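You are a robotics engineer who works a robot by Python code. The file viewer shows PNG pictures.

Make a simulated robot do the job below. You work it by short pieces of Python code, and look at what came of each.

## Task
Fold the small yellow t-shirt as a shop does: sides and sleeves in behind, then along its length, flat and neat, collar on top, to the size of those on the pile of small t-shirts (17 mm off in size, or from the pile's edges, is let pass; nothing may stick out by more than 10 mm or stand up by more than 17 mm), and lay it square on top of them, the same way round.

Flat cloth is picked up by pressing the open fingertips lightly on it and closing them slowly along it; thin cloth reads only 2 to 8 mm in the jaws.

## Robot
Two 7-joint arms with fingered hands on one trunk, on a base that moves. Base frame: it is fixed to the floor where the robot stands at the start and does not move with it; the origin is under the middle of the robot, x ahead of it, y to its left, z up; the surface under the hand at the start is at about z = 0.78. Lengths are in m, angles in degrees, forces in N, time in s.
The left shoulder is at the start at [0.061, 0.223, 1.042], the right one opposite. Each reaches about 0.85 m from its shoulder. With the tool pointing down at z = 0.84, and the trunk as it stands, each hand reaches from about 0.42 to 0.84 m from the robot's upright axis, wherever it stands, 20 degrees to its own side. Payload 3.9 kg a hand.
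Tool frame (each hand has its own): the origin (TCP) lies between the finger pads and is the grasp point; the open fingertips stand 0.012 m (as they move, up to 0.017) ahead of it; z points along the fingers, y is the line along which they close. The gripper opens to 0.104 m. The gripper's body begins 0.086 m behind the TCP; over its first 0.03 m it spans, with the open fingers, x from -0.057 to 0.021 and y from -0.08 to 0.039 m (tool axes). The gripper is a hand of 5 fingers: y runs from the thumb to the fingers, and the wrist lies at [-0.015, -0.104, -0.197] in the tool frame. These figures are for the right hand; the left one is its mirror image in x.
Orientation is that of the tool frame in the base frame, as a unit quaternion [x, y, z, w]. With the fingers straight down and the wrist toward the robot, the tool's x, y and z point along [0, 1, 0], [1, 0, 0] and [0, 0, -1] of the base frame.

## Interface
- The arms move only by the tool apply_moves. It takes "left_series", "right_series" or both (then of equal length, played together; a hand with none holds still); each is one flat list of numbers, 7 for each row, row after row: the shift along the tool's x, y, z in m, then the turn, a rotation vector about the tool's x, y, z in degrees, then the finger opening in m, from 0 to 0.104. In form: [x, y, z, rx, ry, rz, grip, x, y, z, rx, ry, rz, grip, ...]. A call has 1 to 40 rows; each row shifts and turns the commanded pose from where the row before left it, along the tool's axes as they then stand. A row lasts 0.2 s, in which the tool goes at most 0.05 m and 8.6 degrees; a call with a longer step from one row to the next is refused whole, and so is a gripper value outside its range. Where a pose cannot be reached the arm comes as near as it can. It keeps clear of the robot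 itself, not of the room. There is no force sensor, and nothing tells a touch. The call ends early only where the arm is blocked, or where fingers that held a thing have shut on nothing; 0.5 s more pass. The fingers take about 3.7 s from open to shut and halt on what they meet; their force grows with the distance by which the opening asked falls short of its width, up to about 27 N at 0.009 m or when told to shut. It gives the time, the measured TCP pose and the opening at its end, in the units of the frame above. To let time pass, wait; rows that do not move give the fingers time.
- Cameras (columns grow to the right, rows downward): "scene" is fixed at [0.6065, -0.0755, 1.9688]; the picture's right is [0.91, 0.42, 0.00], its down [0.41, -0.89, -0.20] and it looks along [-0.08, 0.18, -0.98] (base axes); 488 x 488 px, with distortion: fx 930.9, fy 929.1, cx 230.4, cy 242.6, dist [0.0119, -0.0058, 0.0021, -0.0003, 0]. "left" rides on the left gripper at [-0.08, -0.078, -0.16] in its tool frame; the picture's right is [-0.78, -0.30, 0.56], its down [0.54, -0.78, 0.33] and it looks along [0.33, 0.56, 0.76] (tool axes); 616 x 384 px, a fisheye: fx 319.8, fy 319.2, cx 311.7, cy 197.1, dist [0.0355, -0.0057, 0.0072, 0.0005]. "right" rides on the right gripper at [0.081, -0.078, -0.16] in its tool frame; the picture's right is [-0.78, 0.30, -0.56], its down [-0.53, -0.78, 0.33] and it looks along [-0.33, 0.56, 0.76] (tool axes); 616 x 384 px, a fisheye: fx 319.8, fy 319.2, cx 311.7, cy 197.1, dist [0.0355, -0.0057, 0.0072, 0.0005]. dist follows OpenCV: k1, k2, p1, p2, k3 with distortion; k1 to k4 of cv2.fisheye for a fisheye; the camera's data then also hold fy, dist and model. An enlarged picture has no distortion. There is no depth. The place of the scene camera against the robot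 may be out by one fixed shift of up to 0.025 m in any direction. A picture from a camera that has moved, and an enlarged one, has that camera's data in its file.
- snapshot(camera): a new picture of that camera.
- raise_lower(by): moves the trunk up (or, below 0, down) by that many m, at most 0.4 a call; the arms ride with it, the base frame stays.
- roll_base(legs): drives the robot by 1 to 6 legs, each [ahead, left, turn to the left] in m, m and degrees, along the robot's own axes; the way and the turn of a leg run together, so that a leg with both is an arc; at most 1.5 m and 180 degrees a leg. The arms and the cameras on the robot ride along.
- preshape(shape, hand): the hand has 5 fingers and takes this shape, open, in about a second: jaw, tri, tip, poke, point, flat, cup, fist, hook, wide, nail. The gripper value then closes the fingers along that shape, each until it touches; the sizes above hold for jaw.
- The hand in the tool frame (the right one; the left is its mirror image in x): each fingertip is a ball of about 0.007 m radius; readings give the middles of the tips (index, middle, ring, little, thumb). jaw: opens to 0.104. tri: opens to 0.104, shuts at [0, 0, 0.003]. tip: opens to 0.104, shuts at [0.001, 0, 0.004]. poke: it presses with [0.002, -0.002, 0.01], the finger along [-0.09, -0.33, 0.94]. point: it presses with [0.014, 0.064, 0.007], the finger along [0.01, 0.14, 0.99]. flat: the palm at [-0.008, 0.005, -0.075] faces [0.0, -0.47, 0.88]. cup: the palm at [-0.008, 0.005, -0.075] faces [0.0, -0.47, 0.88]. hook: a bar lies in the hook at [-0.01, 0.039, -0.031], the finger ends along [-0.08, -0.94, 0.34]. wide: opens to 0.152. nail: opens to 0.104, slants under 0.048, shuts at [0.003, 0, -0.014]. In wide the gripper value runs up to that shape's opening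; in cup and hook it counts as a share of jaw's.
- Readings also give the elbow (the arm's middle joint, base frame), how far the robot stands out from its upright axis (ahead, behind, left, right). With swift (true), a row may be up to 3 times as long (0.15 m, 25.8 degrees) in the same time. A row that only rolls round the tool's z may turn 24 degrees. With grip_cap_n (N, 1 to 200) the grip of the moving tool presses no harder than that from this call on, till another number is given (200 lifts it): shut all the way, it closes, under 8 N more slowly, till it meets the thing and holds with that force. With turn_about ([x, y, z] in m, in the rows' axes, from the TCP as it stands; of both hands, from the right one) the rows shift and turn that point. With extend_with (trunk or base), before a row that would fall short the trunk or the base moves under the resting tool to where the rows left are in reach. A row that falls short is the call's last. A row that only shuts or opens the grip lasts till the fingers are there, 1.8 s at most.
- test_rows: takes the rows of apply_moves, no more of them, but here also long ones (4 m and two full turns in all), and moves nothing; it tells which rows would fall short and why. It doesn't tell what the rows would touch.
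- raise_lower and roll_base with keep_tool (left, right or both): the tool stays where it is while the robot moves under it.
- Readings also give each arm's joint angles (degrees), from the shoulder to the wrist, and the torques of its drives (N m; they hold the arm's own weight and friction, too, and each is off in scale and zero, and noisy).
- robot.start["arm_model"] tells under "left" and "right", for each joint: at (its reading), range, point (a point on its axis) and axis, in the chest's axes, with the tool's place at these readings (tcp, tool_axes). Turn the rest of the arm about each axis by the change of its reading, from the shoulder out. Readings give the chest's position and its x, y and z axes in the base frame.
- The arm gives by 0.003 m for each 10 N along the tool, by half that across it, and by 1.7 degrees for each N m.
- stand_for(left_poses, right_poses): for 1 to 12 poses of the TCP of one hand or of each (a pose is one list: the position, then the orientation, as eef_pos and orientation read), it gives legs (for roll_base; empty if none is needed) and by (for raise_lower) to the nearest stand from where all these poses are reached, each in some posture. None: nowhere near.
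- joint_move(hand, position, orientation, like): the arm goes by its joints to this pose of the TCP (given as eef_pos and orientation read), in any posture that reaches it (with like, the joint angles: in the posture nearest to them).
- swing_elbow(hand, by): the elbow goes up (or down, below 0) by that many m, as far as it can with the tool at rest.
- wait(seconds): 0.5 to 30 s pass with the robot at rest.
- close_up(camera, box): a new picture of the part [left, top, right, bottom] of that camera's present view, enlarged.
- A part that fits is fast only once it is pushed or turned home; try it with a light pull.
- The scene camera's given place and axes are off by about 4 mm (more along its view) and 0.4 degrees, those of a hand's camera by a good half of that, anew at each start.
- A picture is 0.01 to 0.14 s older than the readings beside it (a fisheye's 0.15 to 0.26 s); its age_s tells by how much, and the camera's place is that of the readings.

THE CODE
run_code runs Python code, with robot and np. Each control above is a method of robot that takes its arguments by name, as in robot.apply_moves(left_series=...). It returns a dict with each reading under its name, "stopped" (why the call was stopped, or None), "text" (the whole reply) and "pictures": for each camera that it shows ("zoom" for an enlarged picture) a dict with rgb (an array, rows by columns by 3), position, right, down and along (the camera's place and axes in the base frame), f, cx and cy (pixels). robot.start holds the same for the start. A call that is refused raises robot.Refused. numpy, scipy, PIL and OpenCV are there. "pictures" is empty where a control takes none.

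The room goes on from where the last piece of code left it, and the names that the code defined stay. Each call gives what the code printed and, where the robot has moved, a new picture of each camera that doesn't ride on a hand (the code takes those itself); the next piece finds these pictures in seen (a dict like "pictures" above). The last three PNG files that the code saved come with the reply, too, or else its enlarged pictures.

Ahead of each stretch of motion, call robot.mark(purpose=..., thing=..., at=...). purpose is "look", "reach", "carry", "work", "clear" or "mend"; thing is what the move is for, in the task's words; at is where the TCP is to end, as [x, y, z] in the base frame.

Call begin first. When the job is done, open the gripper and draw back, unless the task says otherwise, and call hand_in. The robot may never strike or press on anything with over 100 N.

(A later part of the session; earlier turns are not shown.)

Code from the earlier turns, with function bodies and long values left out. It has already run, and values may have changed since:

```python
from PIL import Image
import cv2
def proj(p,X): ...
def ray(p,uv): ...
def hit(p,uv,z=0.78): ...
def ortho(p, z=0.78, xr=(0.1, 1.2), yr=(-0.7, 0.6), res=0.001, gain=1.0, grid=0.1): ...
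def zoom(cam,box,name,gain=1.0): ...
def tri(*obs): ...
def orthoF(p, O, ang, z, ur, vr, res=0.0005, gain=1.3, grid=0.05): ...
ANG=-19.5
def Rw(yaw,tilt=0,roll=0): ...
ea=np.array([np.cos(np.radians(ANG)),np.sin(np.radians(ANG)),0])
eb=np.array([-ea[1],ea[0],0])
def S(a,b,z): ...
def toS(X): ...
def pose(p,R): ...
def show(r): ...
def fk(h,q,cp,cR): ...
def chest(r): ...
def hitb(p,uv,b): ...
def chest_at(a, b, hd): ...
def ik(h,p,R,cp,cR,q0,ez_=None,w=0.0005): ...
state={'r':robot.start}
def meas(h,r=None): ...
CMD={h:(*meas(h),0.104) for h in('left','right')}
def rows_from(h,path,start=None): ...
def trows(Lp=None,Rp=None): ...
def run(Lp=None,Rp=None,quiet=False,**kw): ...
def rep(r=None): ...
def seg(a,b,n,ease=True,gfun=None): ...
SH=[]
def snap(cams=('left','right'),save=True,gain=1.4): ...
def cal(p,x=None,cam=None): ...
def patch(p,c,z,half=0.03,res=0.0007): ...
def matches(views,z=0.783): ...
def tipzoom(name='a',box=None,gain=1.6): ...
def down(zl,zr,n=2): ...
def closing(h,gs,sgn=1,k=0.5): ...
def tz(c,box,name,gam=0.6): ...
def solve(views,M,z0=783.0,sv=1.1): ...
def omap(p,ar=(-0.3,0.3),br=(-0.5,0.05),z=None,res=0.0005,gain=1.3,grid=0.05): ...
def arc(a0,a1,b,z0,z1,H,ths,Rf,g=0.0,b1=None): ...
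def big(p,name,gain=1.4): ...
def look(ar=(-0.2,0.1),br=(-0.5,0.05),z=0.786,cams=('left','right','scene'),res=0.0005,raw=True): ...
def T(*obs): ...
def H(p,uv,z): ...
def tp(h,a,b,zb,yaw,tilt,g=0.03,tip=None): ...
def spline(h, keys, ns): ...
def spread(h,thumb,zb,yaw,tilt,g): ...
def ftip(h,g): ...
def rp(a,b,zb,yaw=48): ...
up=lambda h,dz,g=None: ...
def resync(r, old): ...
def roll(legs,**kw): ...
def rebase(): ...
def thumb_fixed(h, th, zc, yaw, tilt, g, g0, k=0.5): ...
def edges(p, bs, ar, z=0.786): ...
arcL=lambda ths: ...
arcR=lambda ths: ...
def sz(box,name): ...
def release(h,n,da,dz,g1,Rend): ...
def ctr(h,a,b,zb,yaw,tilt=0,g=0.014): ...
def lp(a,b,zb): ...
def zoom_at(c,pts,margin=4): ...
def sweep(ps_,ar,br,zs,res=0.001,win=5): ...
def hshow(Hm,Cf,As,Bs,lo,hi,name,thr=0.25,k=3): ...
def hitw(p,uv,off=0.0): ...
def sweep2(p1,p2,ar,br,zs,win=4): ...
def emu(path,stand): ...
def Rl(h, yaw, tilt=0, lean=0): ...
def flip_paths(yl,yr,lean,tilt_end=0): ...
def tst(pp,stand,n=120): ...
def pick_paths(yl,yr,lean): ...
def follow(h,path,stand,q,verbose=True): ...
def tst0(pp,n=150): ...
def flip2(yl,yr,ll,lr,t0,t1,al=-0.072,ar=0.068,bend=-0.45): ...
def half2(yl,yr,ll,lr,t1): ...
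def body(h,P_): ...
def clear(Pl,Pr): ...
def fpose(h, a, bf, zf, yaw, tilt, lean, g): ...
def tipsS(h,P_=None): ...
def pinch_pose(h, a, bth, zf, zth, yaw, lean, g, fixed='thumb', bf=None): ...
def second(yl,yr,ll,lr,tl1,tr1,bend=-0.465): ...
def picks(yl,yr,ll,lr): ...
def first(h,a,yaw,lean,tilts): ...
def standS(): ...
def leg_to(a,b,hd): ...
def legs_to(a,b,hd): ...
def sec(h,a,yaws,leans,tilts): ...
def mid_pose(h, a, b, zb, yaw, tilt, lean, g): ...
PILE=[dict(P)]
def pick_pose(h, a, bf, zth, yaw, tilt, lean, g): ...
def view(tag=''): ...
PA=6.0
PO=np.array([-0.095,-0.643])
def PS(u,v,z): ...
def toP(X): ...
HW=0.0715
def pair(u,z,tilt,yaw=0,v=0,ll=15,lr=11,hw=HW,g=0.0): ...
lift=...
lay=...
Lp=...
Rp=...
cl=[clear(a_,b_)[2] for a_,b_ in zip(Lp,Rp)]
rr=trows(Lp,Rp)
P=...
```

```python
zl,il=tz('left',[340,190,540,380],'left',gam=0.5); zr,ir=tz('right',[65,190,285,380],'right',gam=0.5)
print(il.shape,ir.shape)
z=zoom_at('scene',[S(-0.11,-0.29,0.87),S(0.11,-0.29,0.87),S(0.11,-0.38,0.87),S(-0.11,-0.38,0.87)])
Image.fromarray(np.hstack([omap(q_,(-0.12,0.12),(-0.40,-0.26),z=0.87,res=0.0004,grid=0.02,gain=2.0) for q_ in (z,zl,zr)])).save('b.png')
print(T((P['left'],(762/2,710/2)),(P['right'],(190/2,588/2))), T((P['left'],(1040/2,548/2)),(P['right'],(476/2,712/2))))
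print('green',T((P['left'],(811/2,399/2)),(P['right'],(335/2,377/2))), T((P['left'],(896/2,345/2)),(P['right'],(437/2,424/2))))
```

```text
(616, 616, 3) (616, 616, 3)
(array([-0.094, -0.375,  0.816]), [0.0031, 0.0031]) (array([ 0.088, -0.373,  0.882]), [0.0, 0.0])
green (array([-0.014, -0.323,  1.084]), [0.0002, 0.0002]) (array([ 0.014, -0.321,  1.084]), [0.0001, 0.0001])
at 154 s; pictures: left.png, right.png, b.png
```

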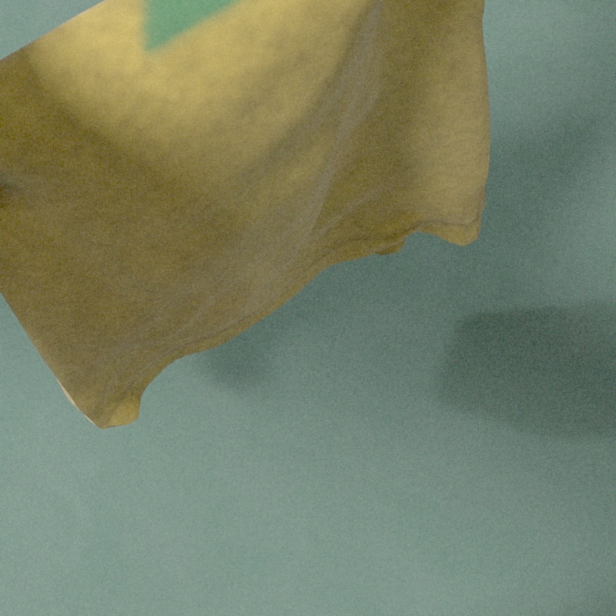

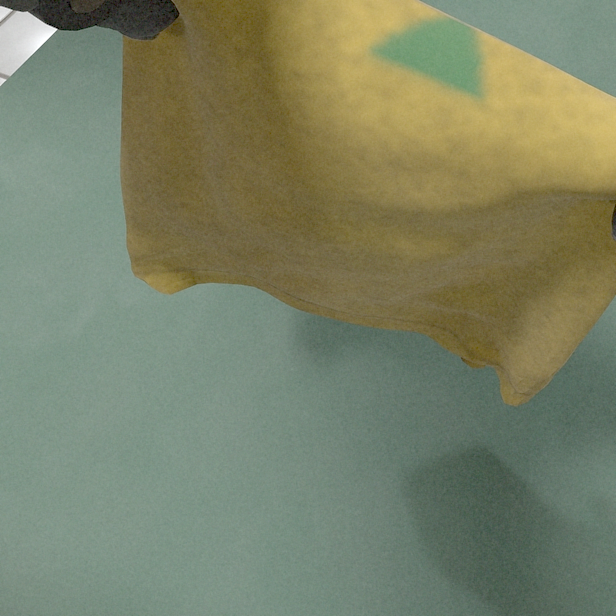

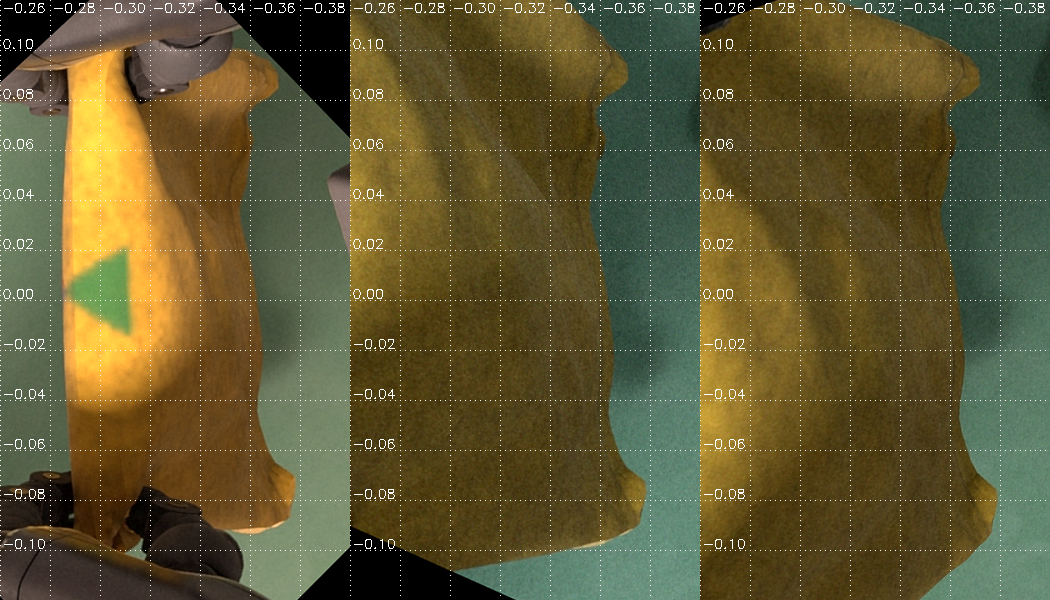

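```python
pt=np.array([S(-0.23,-0.96,1.12),S(-0.1,-0.9,1.12),S(-0.3,-1.05,1.1),S(-0.23,-0.96,0.8)])
c=[]
allp=[('start',k,v) for k,v in robot.start['pictures'].items() if k!='scene']+[(i,k,v) for i,d in enumerate(SH) for k,v in d.items() if k!='scene']
for i,k,p in allp:
    al=np.array(p['along']); d=S(-0.2,-1.0,0.8)-np.array(p['position']); c.append((float(al@d/np.linalg.norm(d)),i,k,p))
c.sort(key=lambda x:-x[0]); print([(round(x[0],2),x[1],x[2]) for x in c[:8]])
ims=[]
for x in (c[0],c[1],c[3],c[6]):
    im=np.clip(x[3]['rgb']*1.4,0,255).astype(np.uint8).copy()
    for u,v in proj(x[3],pt):
        if abs(u)<2000 and abs(v)<2000: cv2.circle(im,(int(u),int(v)),5,(255,0,255),2)
    ims.append(im)
Image.fromarray(np.vstack([np.hstack(ims[:2]),np.hstack(ims[2:])])).save('a.png')
```

```text
[(0.65, 1, 'right'), (0.56, 6, 'right'), (0.56, 26, 'left'), (0.56, 28, 'left'), (0.55, 2, 'right'), (0.55, 3, 'right'), (0.55, 16, 'right'), (0.53, 4, 'right')]
at 154 s; pictures: a.png
```

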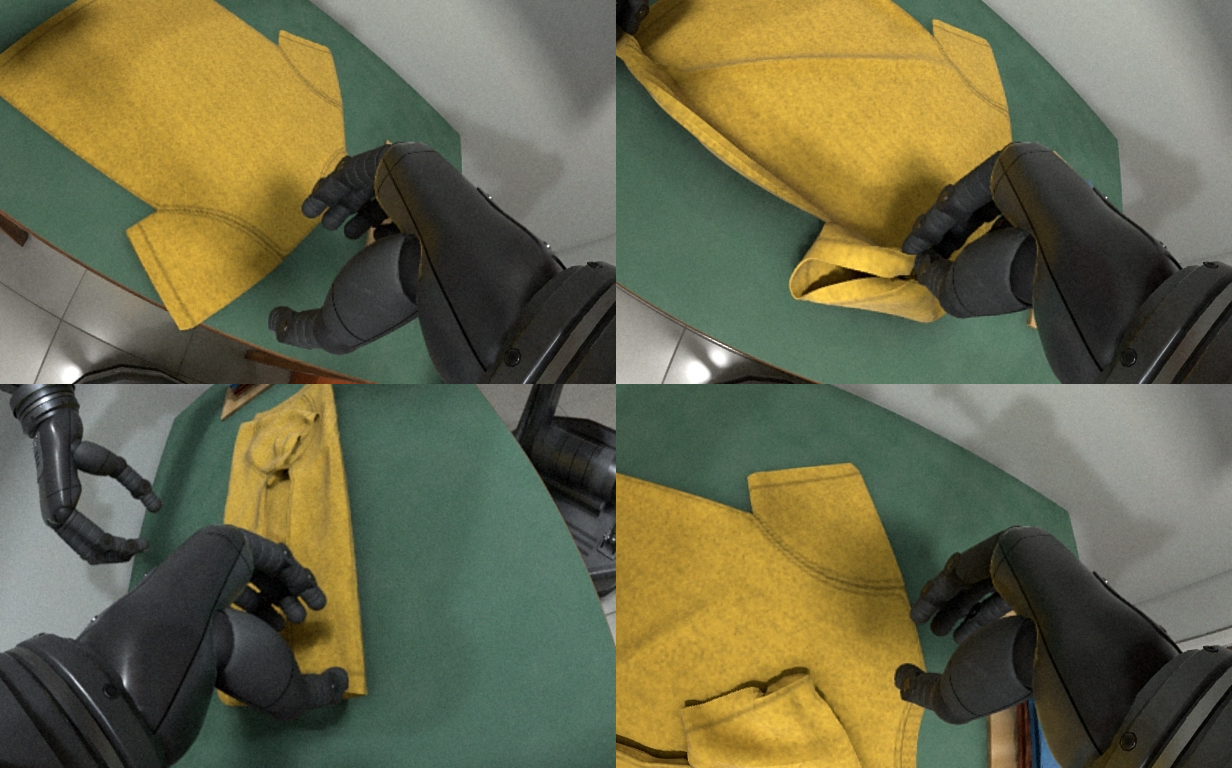

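```python
lg=legs_to(-0.59,-0.615,2); print(lg)
r=roll(lg); print(standS())
P=snap(('left','right'),save=False); big(P['left'],'left',1.5); big(P['right'],'right',1.5); PILE.append(dict(P))
```

```text
[[-0.0999480030792026, 0.002091064788220349, -34.5]]
t 156.0 stopped None base [-0.0121, -0.125, -17.7] chest [0.0113, -0.1338, 1.0469]
left S [-0.087 -0.634  1.06 ] err mm [ 0.1 -0.1  0.2] rot [-0.   0.1 -0.1] gap 0.0095 elbow [-0.28  -0.382  1.245]
   tips(tool mm) [[-6.4, 12.4, 3.7], [10.6, 10.9, 3.5], [27.2, 6.4, -0.3], [42.6, 9.0, -11.5], [-1.1, -10.0, 1.9]]
   q [139.4, 3.3, -97.0, 87.3, 91.9, -102.7, 132.7] tq [20.68, 4.05, 6.71, -4.54, -0.63, -0.54, 0.09]
right S [ 0.033 -0.714  1.06 ] err mm [-0.1  0.3 -0. ] rot [ 0.2  0.2 -0.3] gap 0.0039 elbow [-0.23  -0.959  1.126]
   tips(tool mm) [[6.6, 9.1, 4.7], [-11.4, 9.1, 4.0], [-26.7, 2.8, -0.2], [-41.9, 5.1, -11.6], [0.7, -9.3, 1.2]]
   q [116.1, 27.6, -76.5, 56.7, 112.2, -82.9, -14.6] tq [17.02, -1.66, 7.02, 0.98, 0.4, 0.51, 0.13]
[-0.589 -0.614  1.8  ]
at 156 s; pictures: scene, left.png, right.png
```

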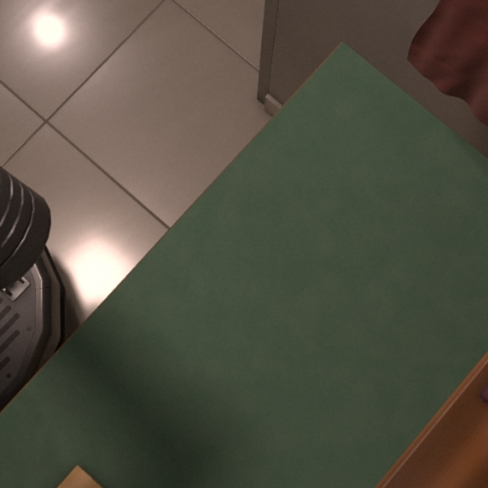

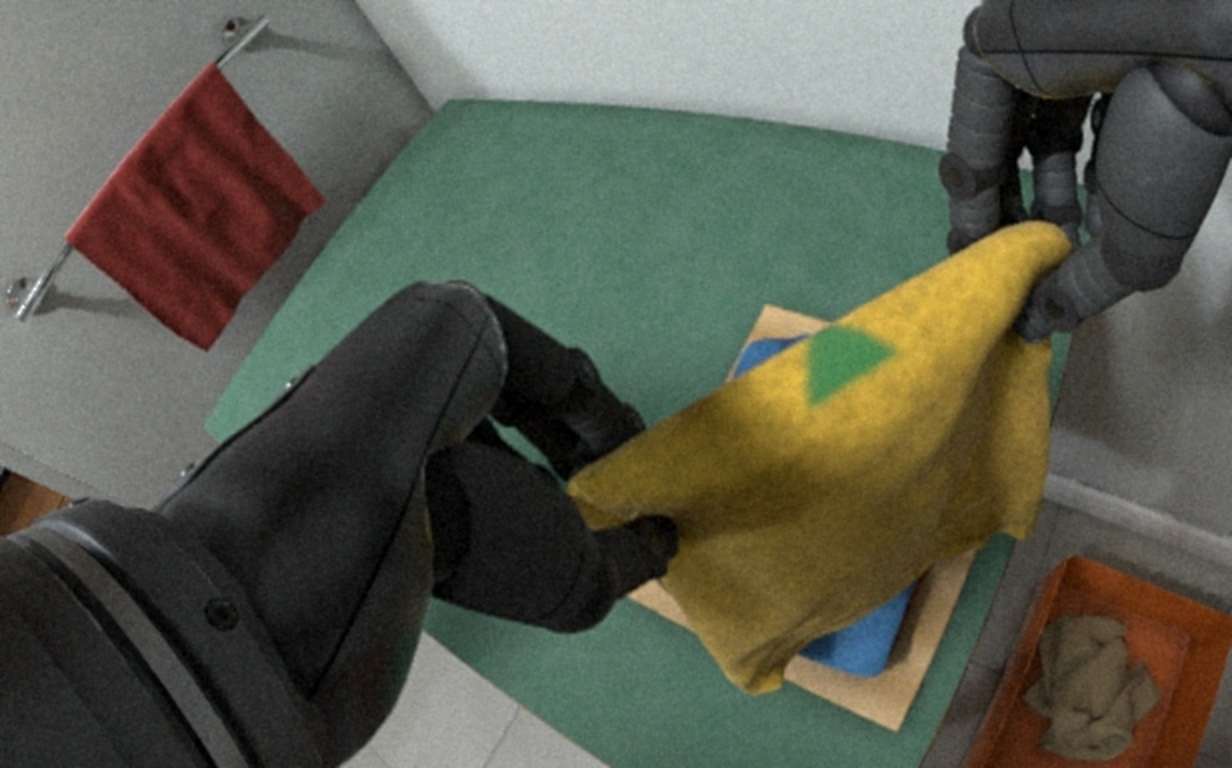

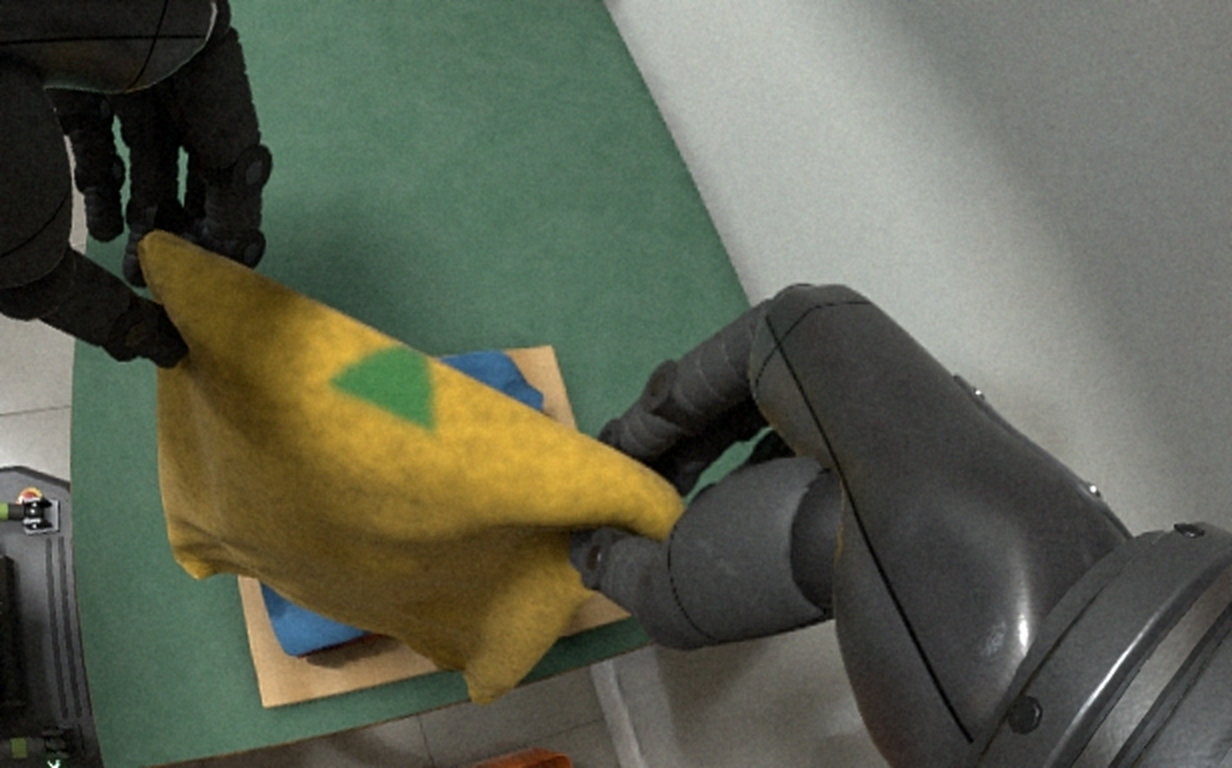

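```python
z1_=[zoom_at(c,[S(-0.13,-0.66,0.81),S(-0.03,-0.66,0.81),S(-0.03,-0.77,0.8),S(-0.13,-0.77,0.8)]) for c in('left','right')]
z2_=[zoom_at(c,[S(0.05,-0.5,0.81),S(0.17,-0.5,0.80),S(0.17,-0.6,0.8),S(0.05,-0.6,0.82)]) for c in('left','right')]
print('board NR',T((P['left'],(897/2,729/2)),(P['right'],(264/2,707/2))),'board FL',T((P['left'],(765/2,304/2)),(P['right'],(552/2,346/2))))
print(H(P['left'],(897/2,729/2),0.792),H(P['right'],(264/2,707/2),0.792),H(P['left'],(765/2,304/2),0.792),H(P['right'],(552/2,346/2),0.792))
old=PILE[0]
print('old board FL',H(old['left'],(1114/2,149/2),0.792))
rows=[]
for zz in(0.81,0.82):
    rows.append(np.hstack([omap(q_,(-0.13,-0.03),(-0.77,-0.66),z=zz,res=0.00033,grid=0.02,gain=1.6) for q_ in z1_]+[omap(q_,(0.06,0.16),(-0.6,-0.5),z=zz,res=0.00033,grid=0.02,gain=1.6)[:303] for q_ in z2_]))
Image.fromarray(np.vstack(rows)).save('a.png')
```

```text
board NR (array([-0.108, -0.751,  0.782]), [0.0009, 0.0009]) board FL (array([ 0.162, -0.498,  0.766]), [0.0002, 0.0002])
[[-0.108 -0.75   0.792]] [[-0.108 -0.752  0.792]] [[ 0.146 -0.51   0.792]] [[ 0.15  -0.512  0.792]]
old board FL [[ 0.146 -0.509  0.792]]
Traceback (most recent call last):
  File "code114", line 9, in <module>
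    rows.append(np.hstack([omap(q_,(-0.13,-0.03),(-0.77,-0.66),z=zz,res=0.00033,grid=0.02,gain=1.6) for q_ in z1_]+[omap(q_,(0.06,0.16),(-0.6,-0.5),z=zz,res=0.00033,grid=0.02,gain=1.6)[:303] for q_ in z2_]))
                ~~~~~~~~~^^^^^^^^^^^^^^^^^^^^^^^^^^^^^^^^^^^^^^^^^^^^^^^^^^^^^^^^^^^^^^^^^^^^^^^^^^^^^^^^^^^^^^^^^^^^^^^^^^^^^^^^^^^^^^^^^^^^^^^^^^^^^^^^^^^^^^^^^^^^^^^^^^^^^^^^^^^^^^^^^^^^^^^^^^^^^^^^^^^^^
ValueError: all the input array dimensions except for the concatenation axis must match exactly, but along dimension 0, the array at index 0 has size 304 and the array at index 2 has size 303
at 158 s; pictures: 553_zoom.png, 555_zoom.png, 557_zoom.png
```

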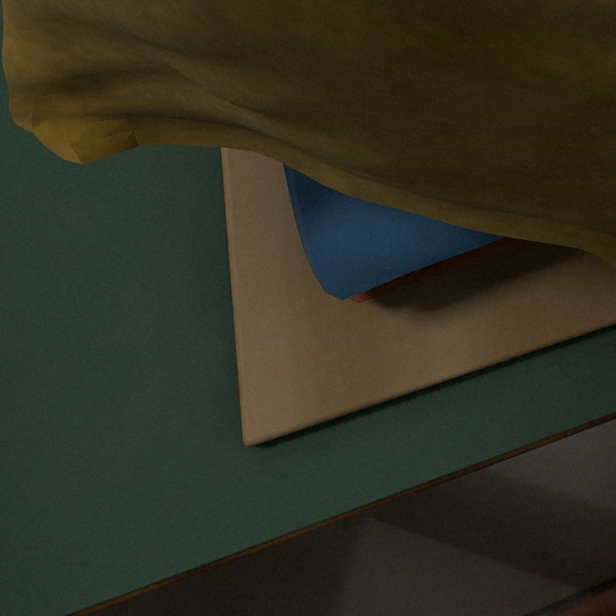

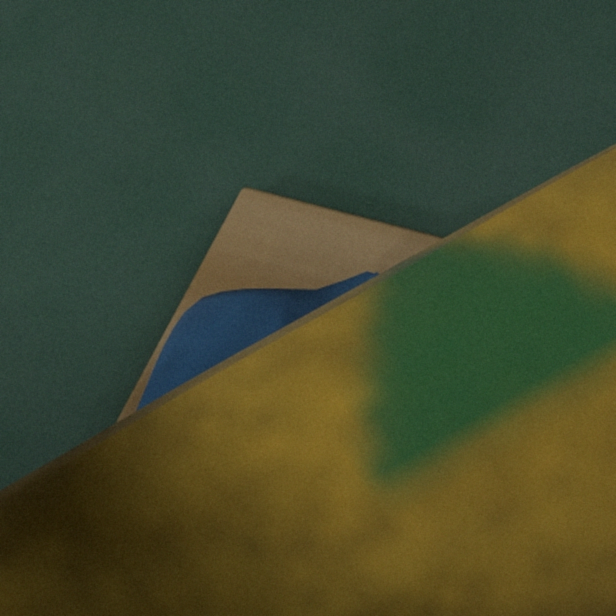

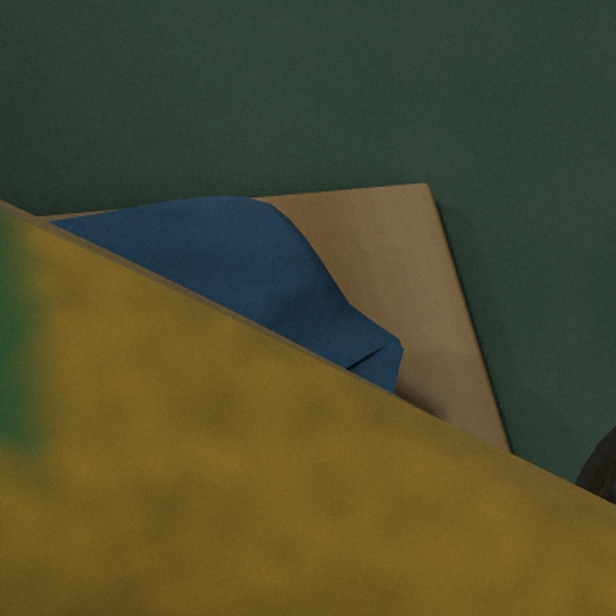

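```python
rows=[]
for zz in(0.812,0.822):
    rows.append(np.hstack([omap(q_,(-0.13,-0.03),(-0.77,-0.67),z=zz,res=0.0004,grid=0.02,gain=1.8)[:248] for q_ in z1_]+[omap(q_,(0.06,0.16),(-0.6,-0.5),z=zz,res=0.0004,grid=0.02,gain=1.8)[:248] for q_ in z2_+[old['left']]]))
Image.fromarray(np.vstack(rows)).save('a.png')
print('collar tip',T((z2_[1],(403,347)),(old['left'],(1217/2,301/2))))
print('shoulder',T((z2_[1],(268,202)),(old['left'],(1125/2,259/2))))
print('near-left',T((old['left'],(678/2,708/2)),(old['right'],(44/2,449/2))))
for zz in (0.81,0.82): print(zz,'NR',H(z1_[1],(335,297),zz),'near edge',H(z1_[1],(284,165),zz),'right edge',H(z1_[1],(500,237),zz),'NL',H(old['left'],(678/2,708/2),zz))
```

```text
collar tip (array([ 0.122, -0.568,  0.818]), [0.0, 0.0])
shoulder (array([ 0.095, -0.533,  0.826]), [0.0002, 0.0002])
near-left (array([-0.101, -0.558,  0.807]), [0.0001, 0.0001])
0.81 NR [[-0.083 -0.722  0.81 ]] near edge [[-0.094 -0.685  0.81 ]] right edge [[-0.042 -0.717  0.81 ]] NL [[-0.1   -0.557  0.81 ]]
0.82 NR [[-0.082 -0.723  0.82 ]] near edge [[-0.093 -0.686  0.82 ]] right edge [[-0.042 -0.718  0.82 ]] NL [[-0.096 -0.554  0.82 ]]
at 158 s; pictures: a.png
```

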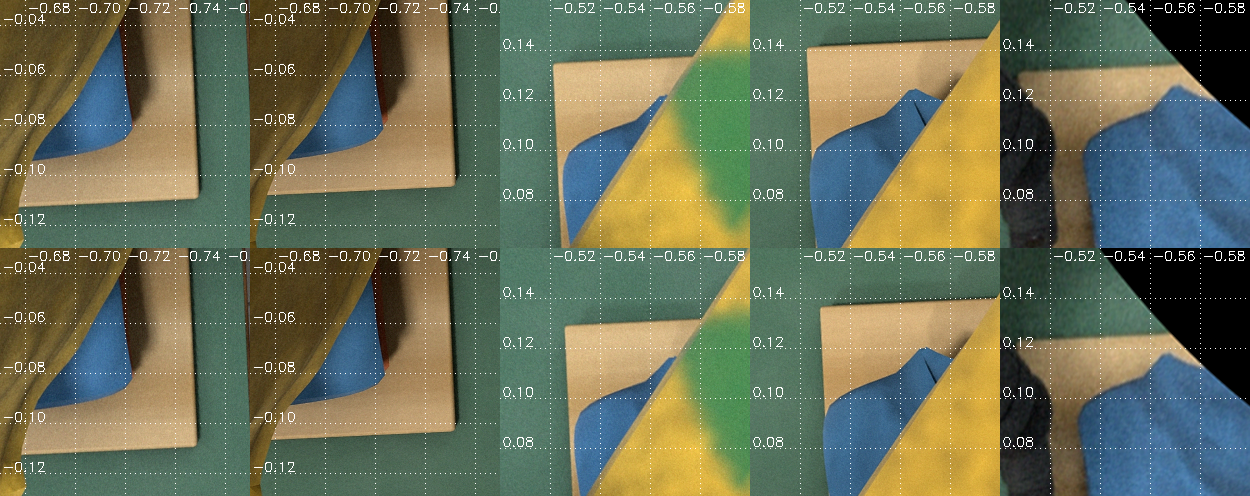

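```python
PA=5.2; PO=np.array([-0.098,-0.640]); HW=0.072
def pspline(keys,ns):
    return spline('left',[k[0] for k in keys],ns),spline('right',[k[1] for k in keys],ns)
def go(Lp,Rp,**kw):
    cl=[clear(a_,b_)[2] for a_,b_ in zip(Lp,Rp)]; rr=robot.test_rows(left_series=rows_from('left',Lp),right_series=rows_from('right',Rp))
    ok=min(cl)>0.052 and 'every row is in reach' in rr['text']; print('camera gap',min(cl),rr['text'][:400] if not ok else 'in reach')
    if ok: return run(Lp,Rp,**kw)
print(toP(CMD['left'][0]),toP(CMD['right'][0]))
N=16; u0,v0,_=(toP(CMD['left'][0])+toP(CMD['right'][0]))/2
y0=np.degrees(np.arctan2(CMD['right'][1][:,1]@eb,CMD['right'][1][:,1]@ea))-PA; print(u0,v0,y0)
pp=[]
for i in range(1,N+1):
    t=i/N; s=0.5-0.5*np.cos(np.pi*t); s=0.85*s+0.15*t
    pp.append(pair(u0+(0.255-u0)*s,1.06-0.018*s**3,5*s,y0*(1-s),v0*(1-s),hw=HW))
Lp=[p[0] for p in pp]; Rp=[p[1] for p in pp]
print(toP(Lp[0][0]),toP(Rp[0][0]))
r=go(Lp,Rp)
if r:
    P=snap(('left','right'),save=False); big(P['left'],'left',1.5); big(P['right'],'right',1.5); PILE.append(dict(P))
```

```text
[0.012 0.005 1.06 ] [ 0.123 -0.085  1.06 ]
0.06752311572714878 -0.04002404368013585 49.09999999999999
[0.017 0.009 1.06 ] [ 0.125 -0.087  1.06 ]
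camera gap 0.062 in reach
t 161.8 stopped None base [-0.0121, -0.125, -17.7] chest [0.0118, -0.1334, 1.0473]
left S [ 0.149 -0.545  1.042] err mm [-0.3  0.4  0.4] rot [-0.2 -0.1  0.1] gap 0.0031 elbow [-0.23  -0.333  1.145]
   tips(tool mm) [[-6.5, 11.5, 4.1], [11.3, 8.7, 3.7], [26.7, 2.9, -0.4], [43.1, 5.8, -12.1], [-2.1, -10.0, 3.3]]
   q [119.2, 11.7, -91.9, 47.7, 85.8, -62.2, 45.1] tq [29.19, 1.71, 6.07, -2.21, -0.44, 0.89, 0.07]
right S [ 0.161 -0.688  1.042] err mm [-1.1  0.7 -0.3] rot [-0.2 -0.  -0.2] gap 0.0036 elbow [-0.214 -0.891  1.141]
   tips(tool mm) [[6.6, 9.1, 4.7], [-11.4, 9.1, 4.0], [-26.7, 2.8, -0.2], [-41.9, 5.1, -11.6], [0.2, -8.7, 1.9]]
   q [118.6, 15.2, -90.3, 44.9, 88.2, -63.4, 31.7] tq [17.78, -0.93, 5.82, -0.05, -0.18, 0.8, 0.1]
at 162 s; pictures: scene, left.png, right.png
```

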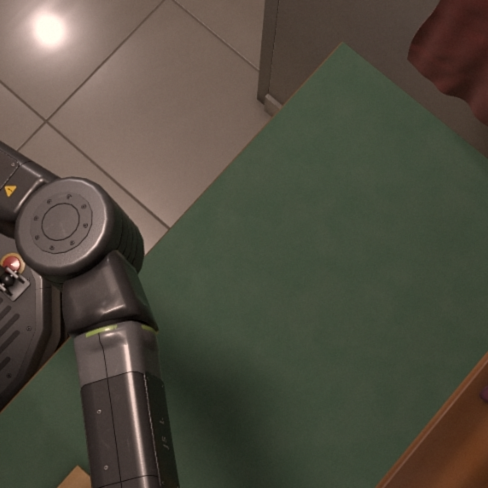

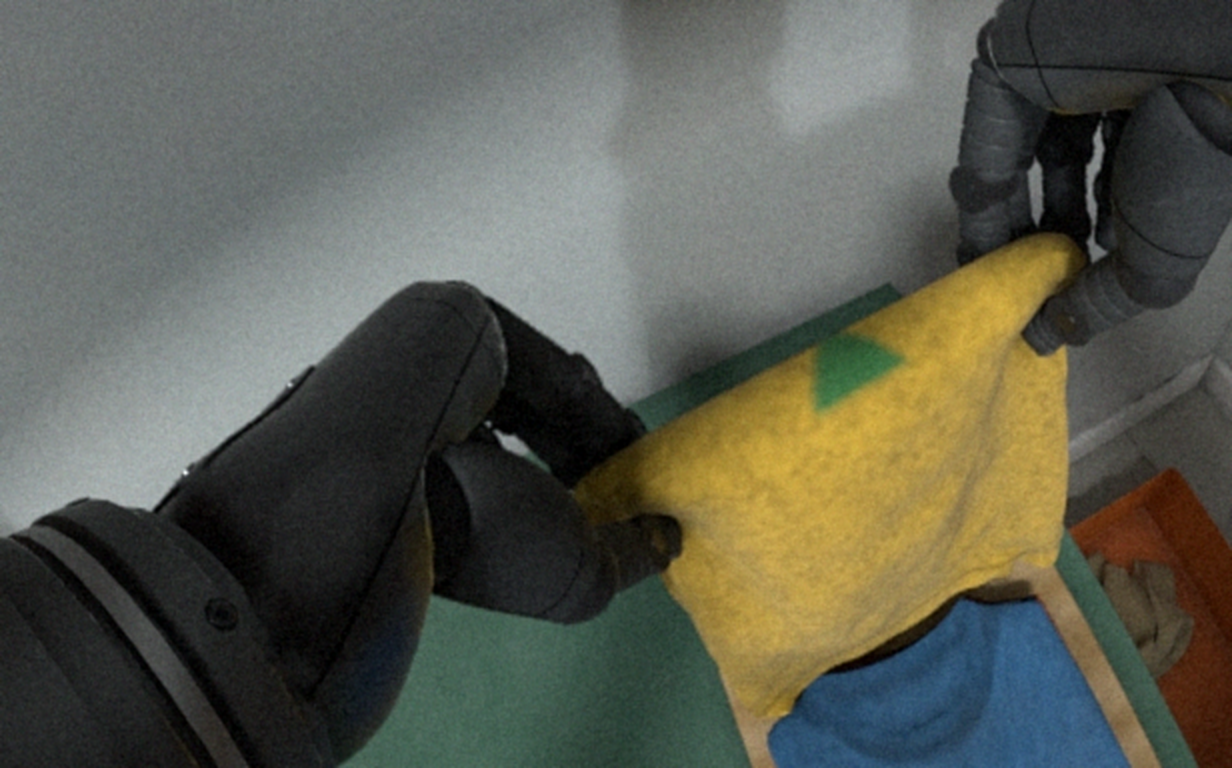

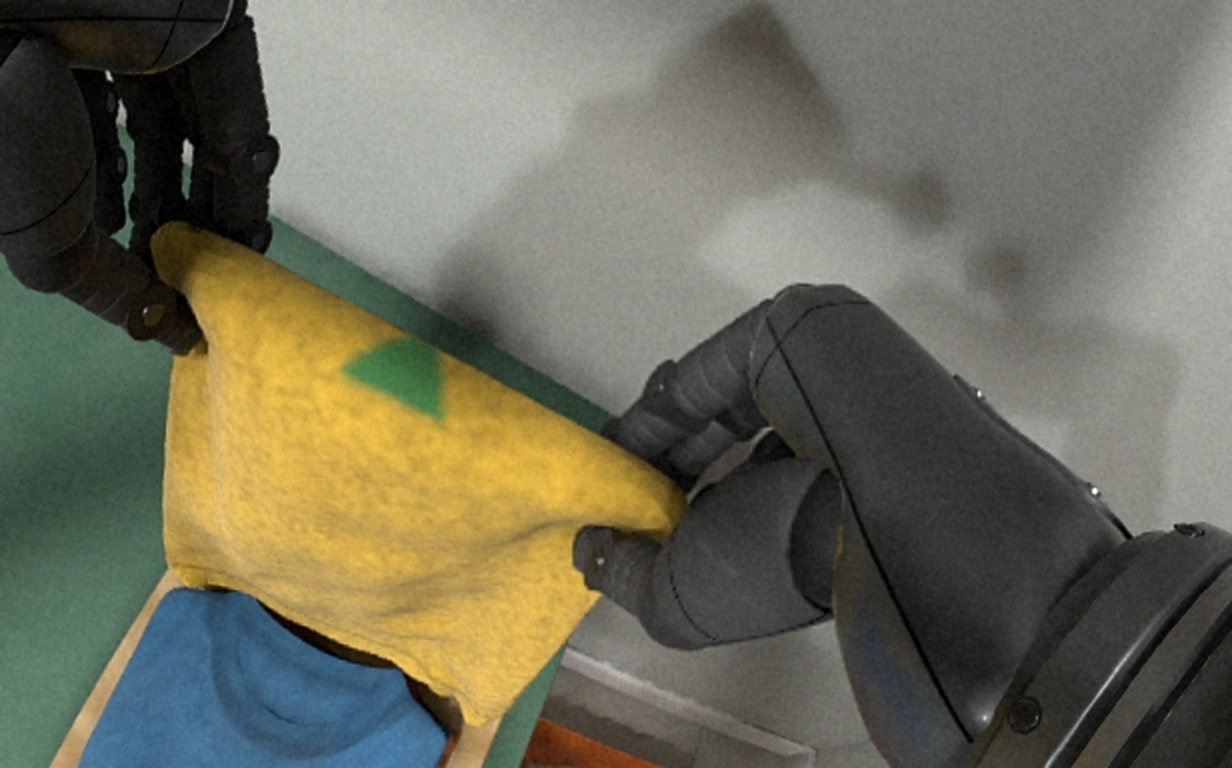

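```python
def pmap(p,ur,vr,z,res=0.0005,gain=1.5,grid=0.02):
    return orthoF(cal(p),PS(0,0,0),ANG+PA,z,ur,vr,res,gain,grid)
def TP(*obs):
    X,e=tri(*[(cal(p),uv) for p,uv in obs]); return toP(X).round(4),e
def HP(p,uv,z): return toP(hit(cal(p),uv,z)).round(4)
zl,il=tz('left',[340,210,570,384],'left',gam=0.7); zr,ir=tz('right',[30,220,260,384],'right',gam=0.7)
Image.fromarray(np.vstack([np.hstack([pmap(q_,(0.12,0.27),(-0.12,0.12),zz,res=0.0004) for q_ in (zl,zr)]) for zz in (0.822,0.85)])).save('b.png')
print('hem L',TP((P['left'],(768/2,717/2)),(P['right'],(192/2,587/2))),'hem R',TP((P['left'],(1050/2,567/2)),(P['right'],(475/2,726/2))))
print('green',TP((P['left'],(817/2,411/2)),(P['right'],(341/2,371/2))), TP((P['left'],(907/2,359/2)),(P['right'],(443/2,421/2))))
```

```text
hem L (array([0.213, 0.092, 0.782]), [0.0018, 0.0018]) hem R (array([ 0.207, -0.098,  0.837]), [0.0002, 0.0002])
green (array([0.246, 0.014, 1.059]), [0.0003, 0.0003]) (array([ 0.247, -0.016,  1.059]), [0.0004, 0.0004])
at 162 s; pictures: left.png, right.png, b.png
```

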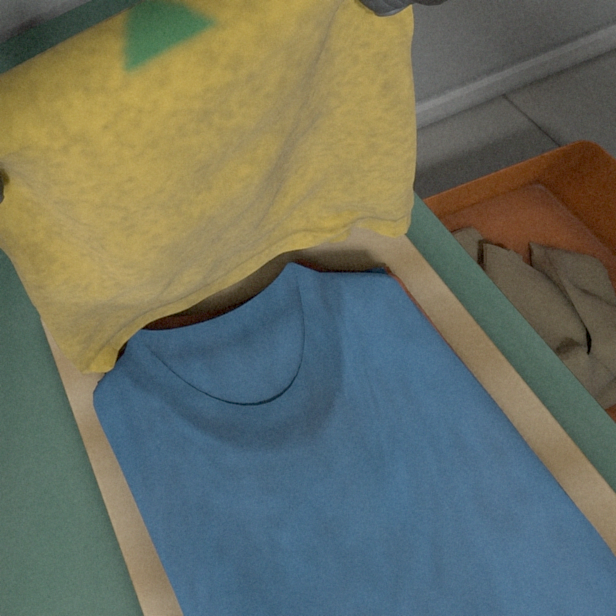

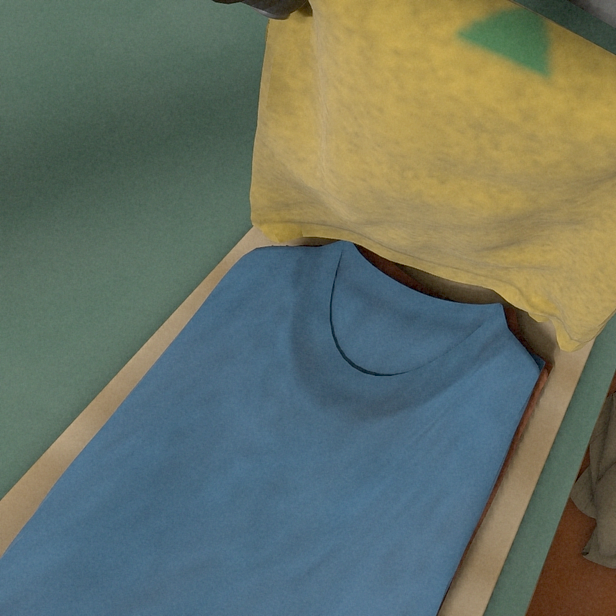

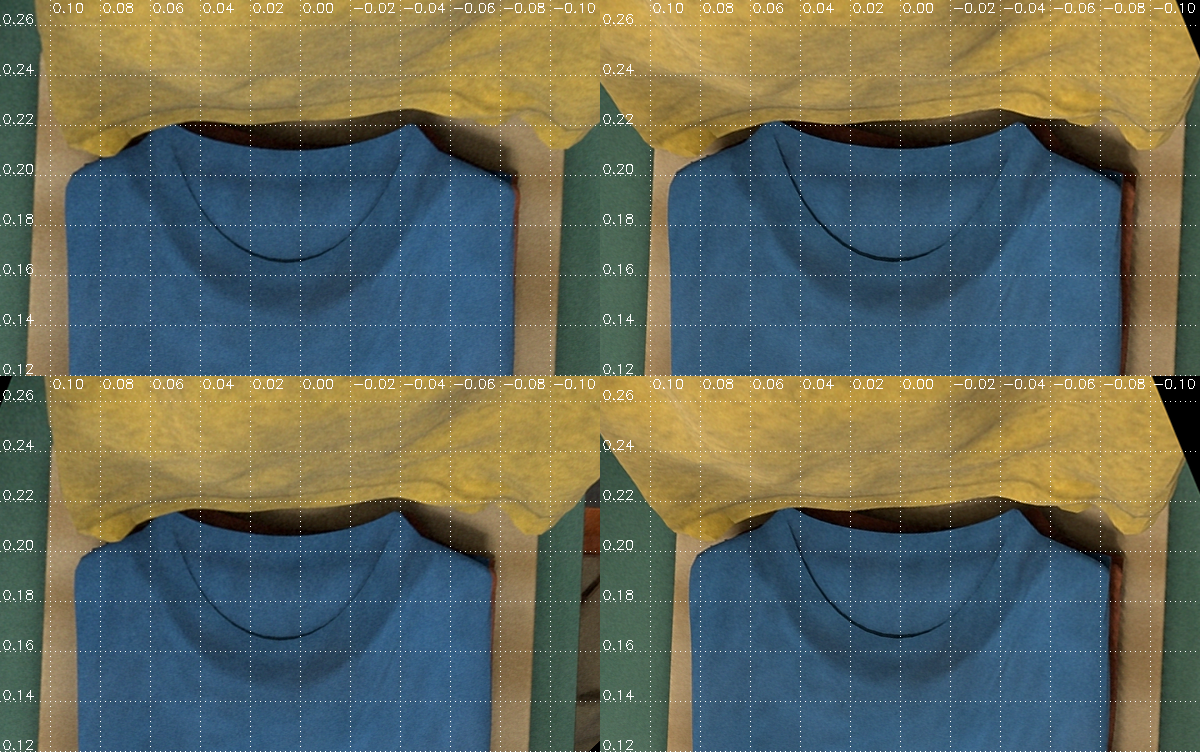

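```python
keys=[pair(0.267,1.022,6,0,0.003,hw=HW),pair(0.262,0.997,7,0,0.003,hw=HW),pair(0.215,0.99,7,0,0.003,hw=HW)]
Lp,Rp=pspline(keys,[3,3,5])
def pview(z=0.822,ur=(0.0,0.27)):
    zl,il=tz('left',[330,190,590,384],'left',gam=0.7); zr,ir=tz('right',[26,190,286,384],'right',gam=0.7)
    Image.fromarray(np.hstack([pmap(q_,ur,(-0.12,0.12),z,res=0.0004) for q_ in (zl,zr)])).save('b.png'); return zl,zr
r=go(Lp,Rp)
if r: V=pview(ur=(0.1,0.27))
```

```text
camera gap 0.063 in reach
t 165.7 stopped None base [-0.0121, -0.125, -17.7] chest [0.011, -0.1331, 1.0486]
left S [ 0.108 -0.545  0.992] err mm [-1.1  0.4  1.5] rot [-0.   0.1  0. ] gap 0.0031 elbow [-0.242 -0.277  1.137]
   tips(tool mm) [[-6.5, 11.5, 4.1], [11.3, 8.7, 3.7], [26.7, 2.9, -0.4], [43.1, 5.8, -12.1], [-2.1, -10.0, 3.3]]
   q [118.4, 21.5, -97.5, 71.5, 77.2, -57.4, 62.6] tq [26.82, -0.06, 8.12, -3.3, -0.76, 0.77, 0.04]
right S [ 0.12  -0.689  0.991] err mm [-2.3  0.4  1.2] rot [ 0.4  0.1 -0.2] gap 0.0036 elbow [-0.228 -0.953  1.128]
   tips(tool mm) [[6.6, 9.1, 4.7], [-11.4, 9.1, 4.0], [-26.7, 2.8, -0.2], [-41.9, 5.1, -11.6], [0.2, -8.7, 1.9]]
   q [117.1, 26.4, -95.3, 69.8, 80.8, -57.8, 48.3] tq [16.83, -1.29, 7.92, -0.45, -0.43, 0.61, 0.07]
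at 166 s; pictures: scene, left.png, right.png, b.png
```

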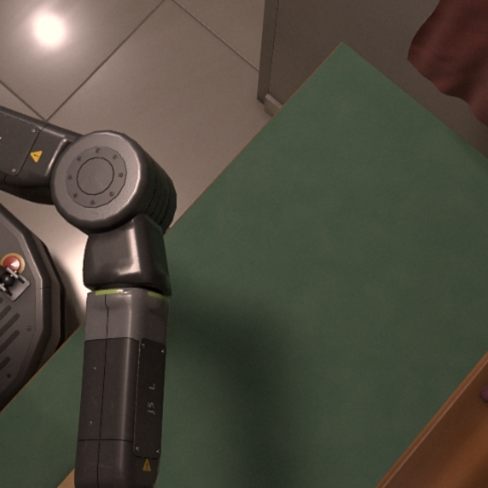

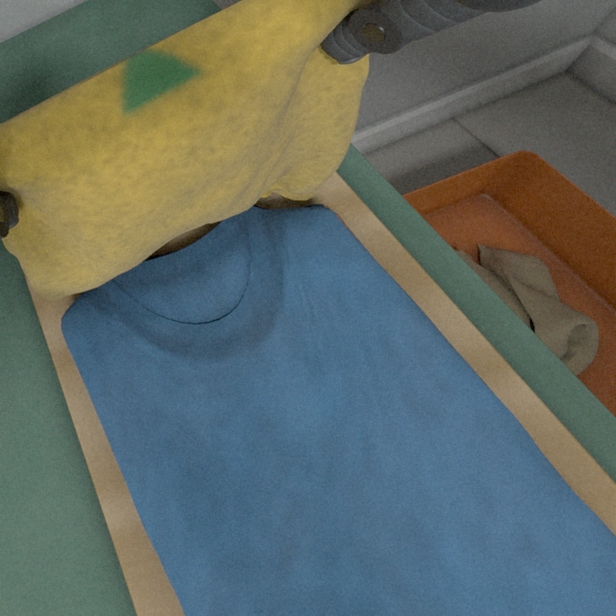

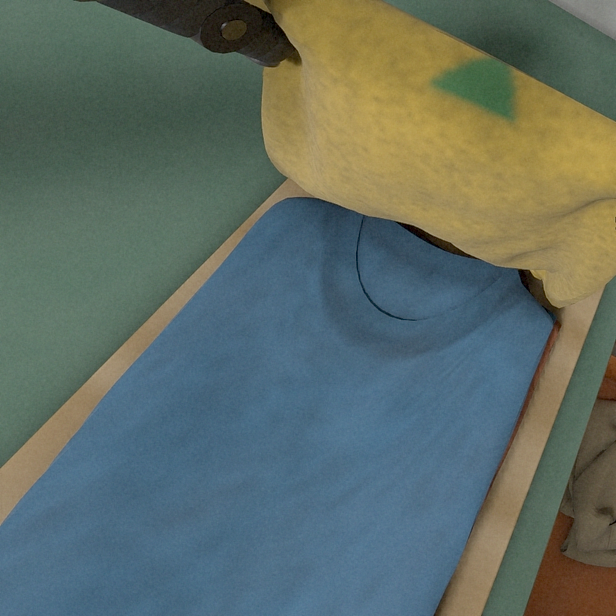

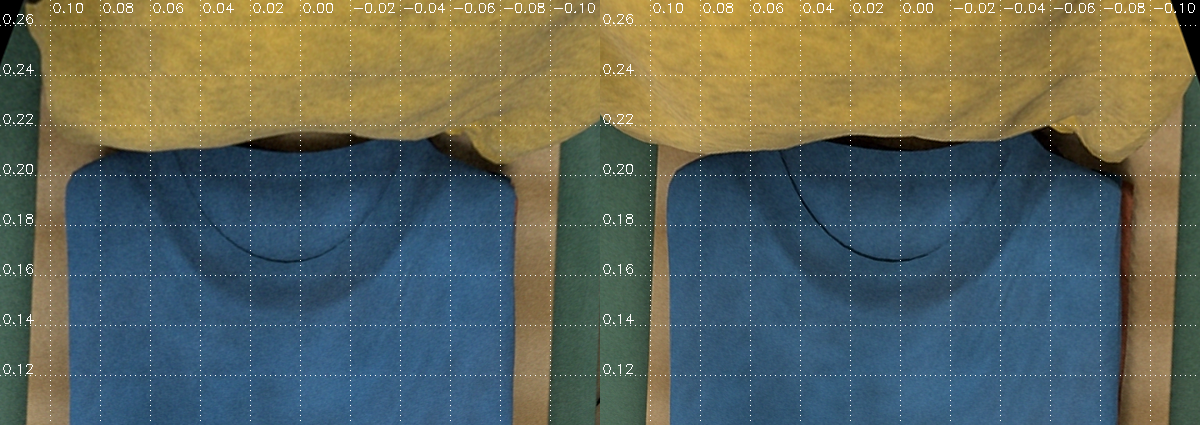

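```python
keys=[pair(0.175,0.985,8,0,0.003,hw=HW),pair(0.128,0.958,9,0,0.003,hw=HW),pair(0.09,0.92,10,0,0.003,hw=HW)]
Lp,Rp=pspline(keys,[4,4,5])
r=go(Lp,Rp)
if r:
    P=snap(('left','right'),save=False); big(P['left'],'left',1.5); big(P['right'],'right',1.5); PILE.append(dict(P))
    zl,il=tz('left',[300,90,600,384],None); zr,ir=tz('right',[16,90,316,384],None)
    Image.fromarray(np.vstack([np.hstack([pmap(q_,(0.0,0.30),(-0.12,0.12),zz,res=0.0005) for q_ in (zl,zr)]) for zz in (0.835,)])).save('b.png')
```

```text
camera gap 0.063 in reach
t 169.6 stopped None base [-0.0122, -0.125, -17.7] chest [0.0104, -0.133, 1.0478]
left S [-0.016 -0.556  0.92 ] err mm [-0.6  1.  -0.1] rot [ 0.  -0.  -0.3] gap 0.0031 elbow [-0.268 -0.219  1.124]
   tips(tool mm) [[-6.5, 11.5, 4.1], [11.3, 8.7, 3.7], [26.7, 2.9, -0.4], [43.1, 5.8, -12.1], [-2.1, -10.0, 3.3]]
   q [118.1, 32.9, -103.1, 109.5, 55.5, -62.0, 95.0] tq [21.93, 0.96, 8.66, -2.57, -1.02, 0.22, -0.03]
right S [-0.003 -0.701  0.92 ] err mm [-1.2 -0.   0.2] rot [ 0.5 -0.  -0.1] gap 0.0036 elbow [-0.271 -1.036  1.108]
   tips(tool mm) [[6.6, 9.1, 4.7], [-11.4, 9.1, 4.0], [-26.7, 2.8, -0.2], [-41.9, 5.1, -11.6], [0.2, -8.7, 1.9]]
   q [116.5, 43.0, -100.8, 109.7, 59.6, -58.8, 77.9] tq [13.15, -2.48, 8.12, -0.72, -0.61, 0.25, -0.03]
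at 170 s; pictures: scene, left.png, right.png, b.png
```

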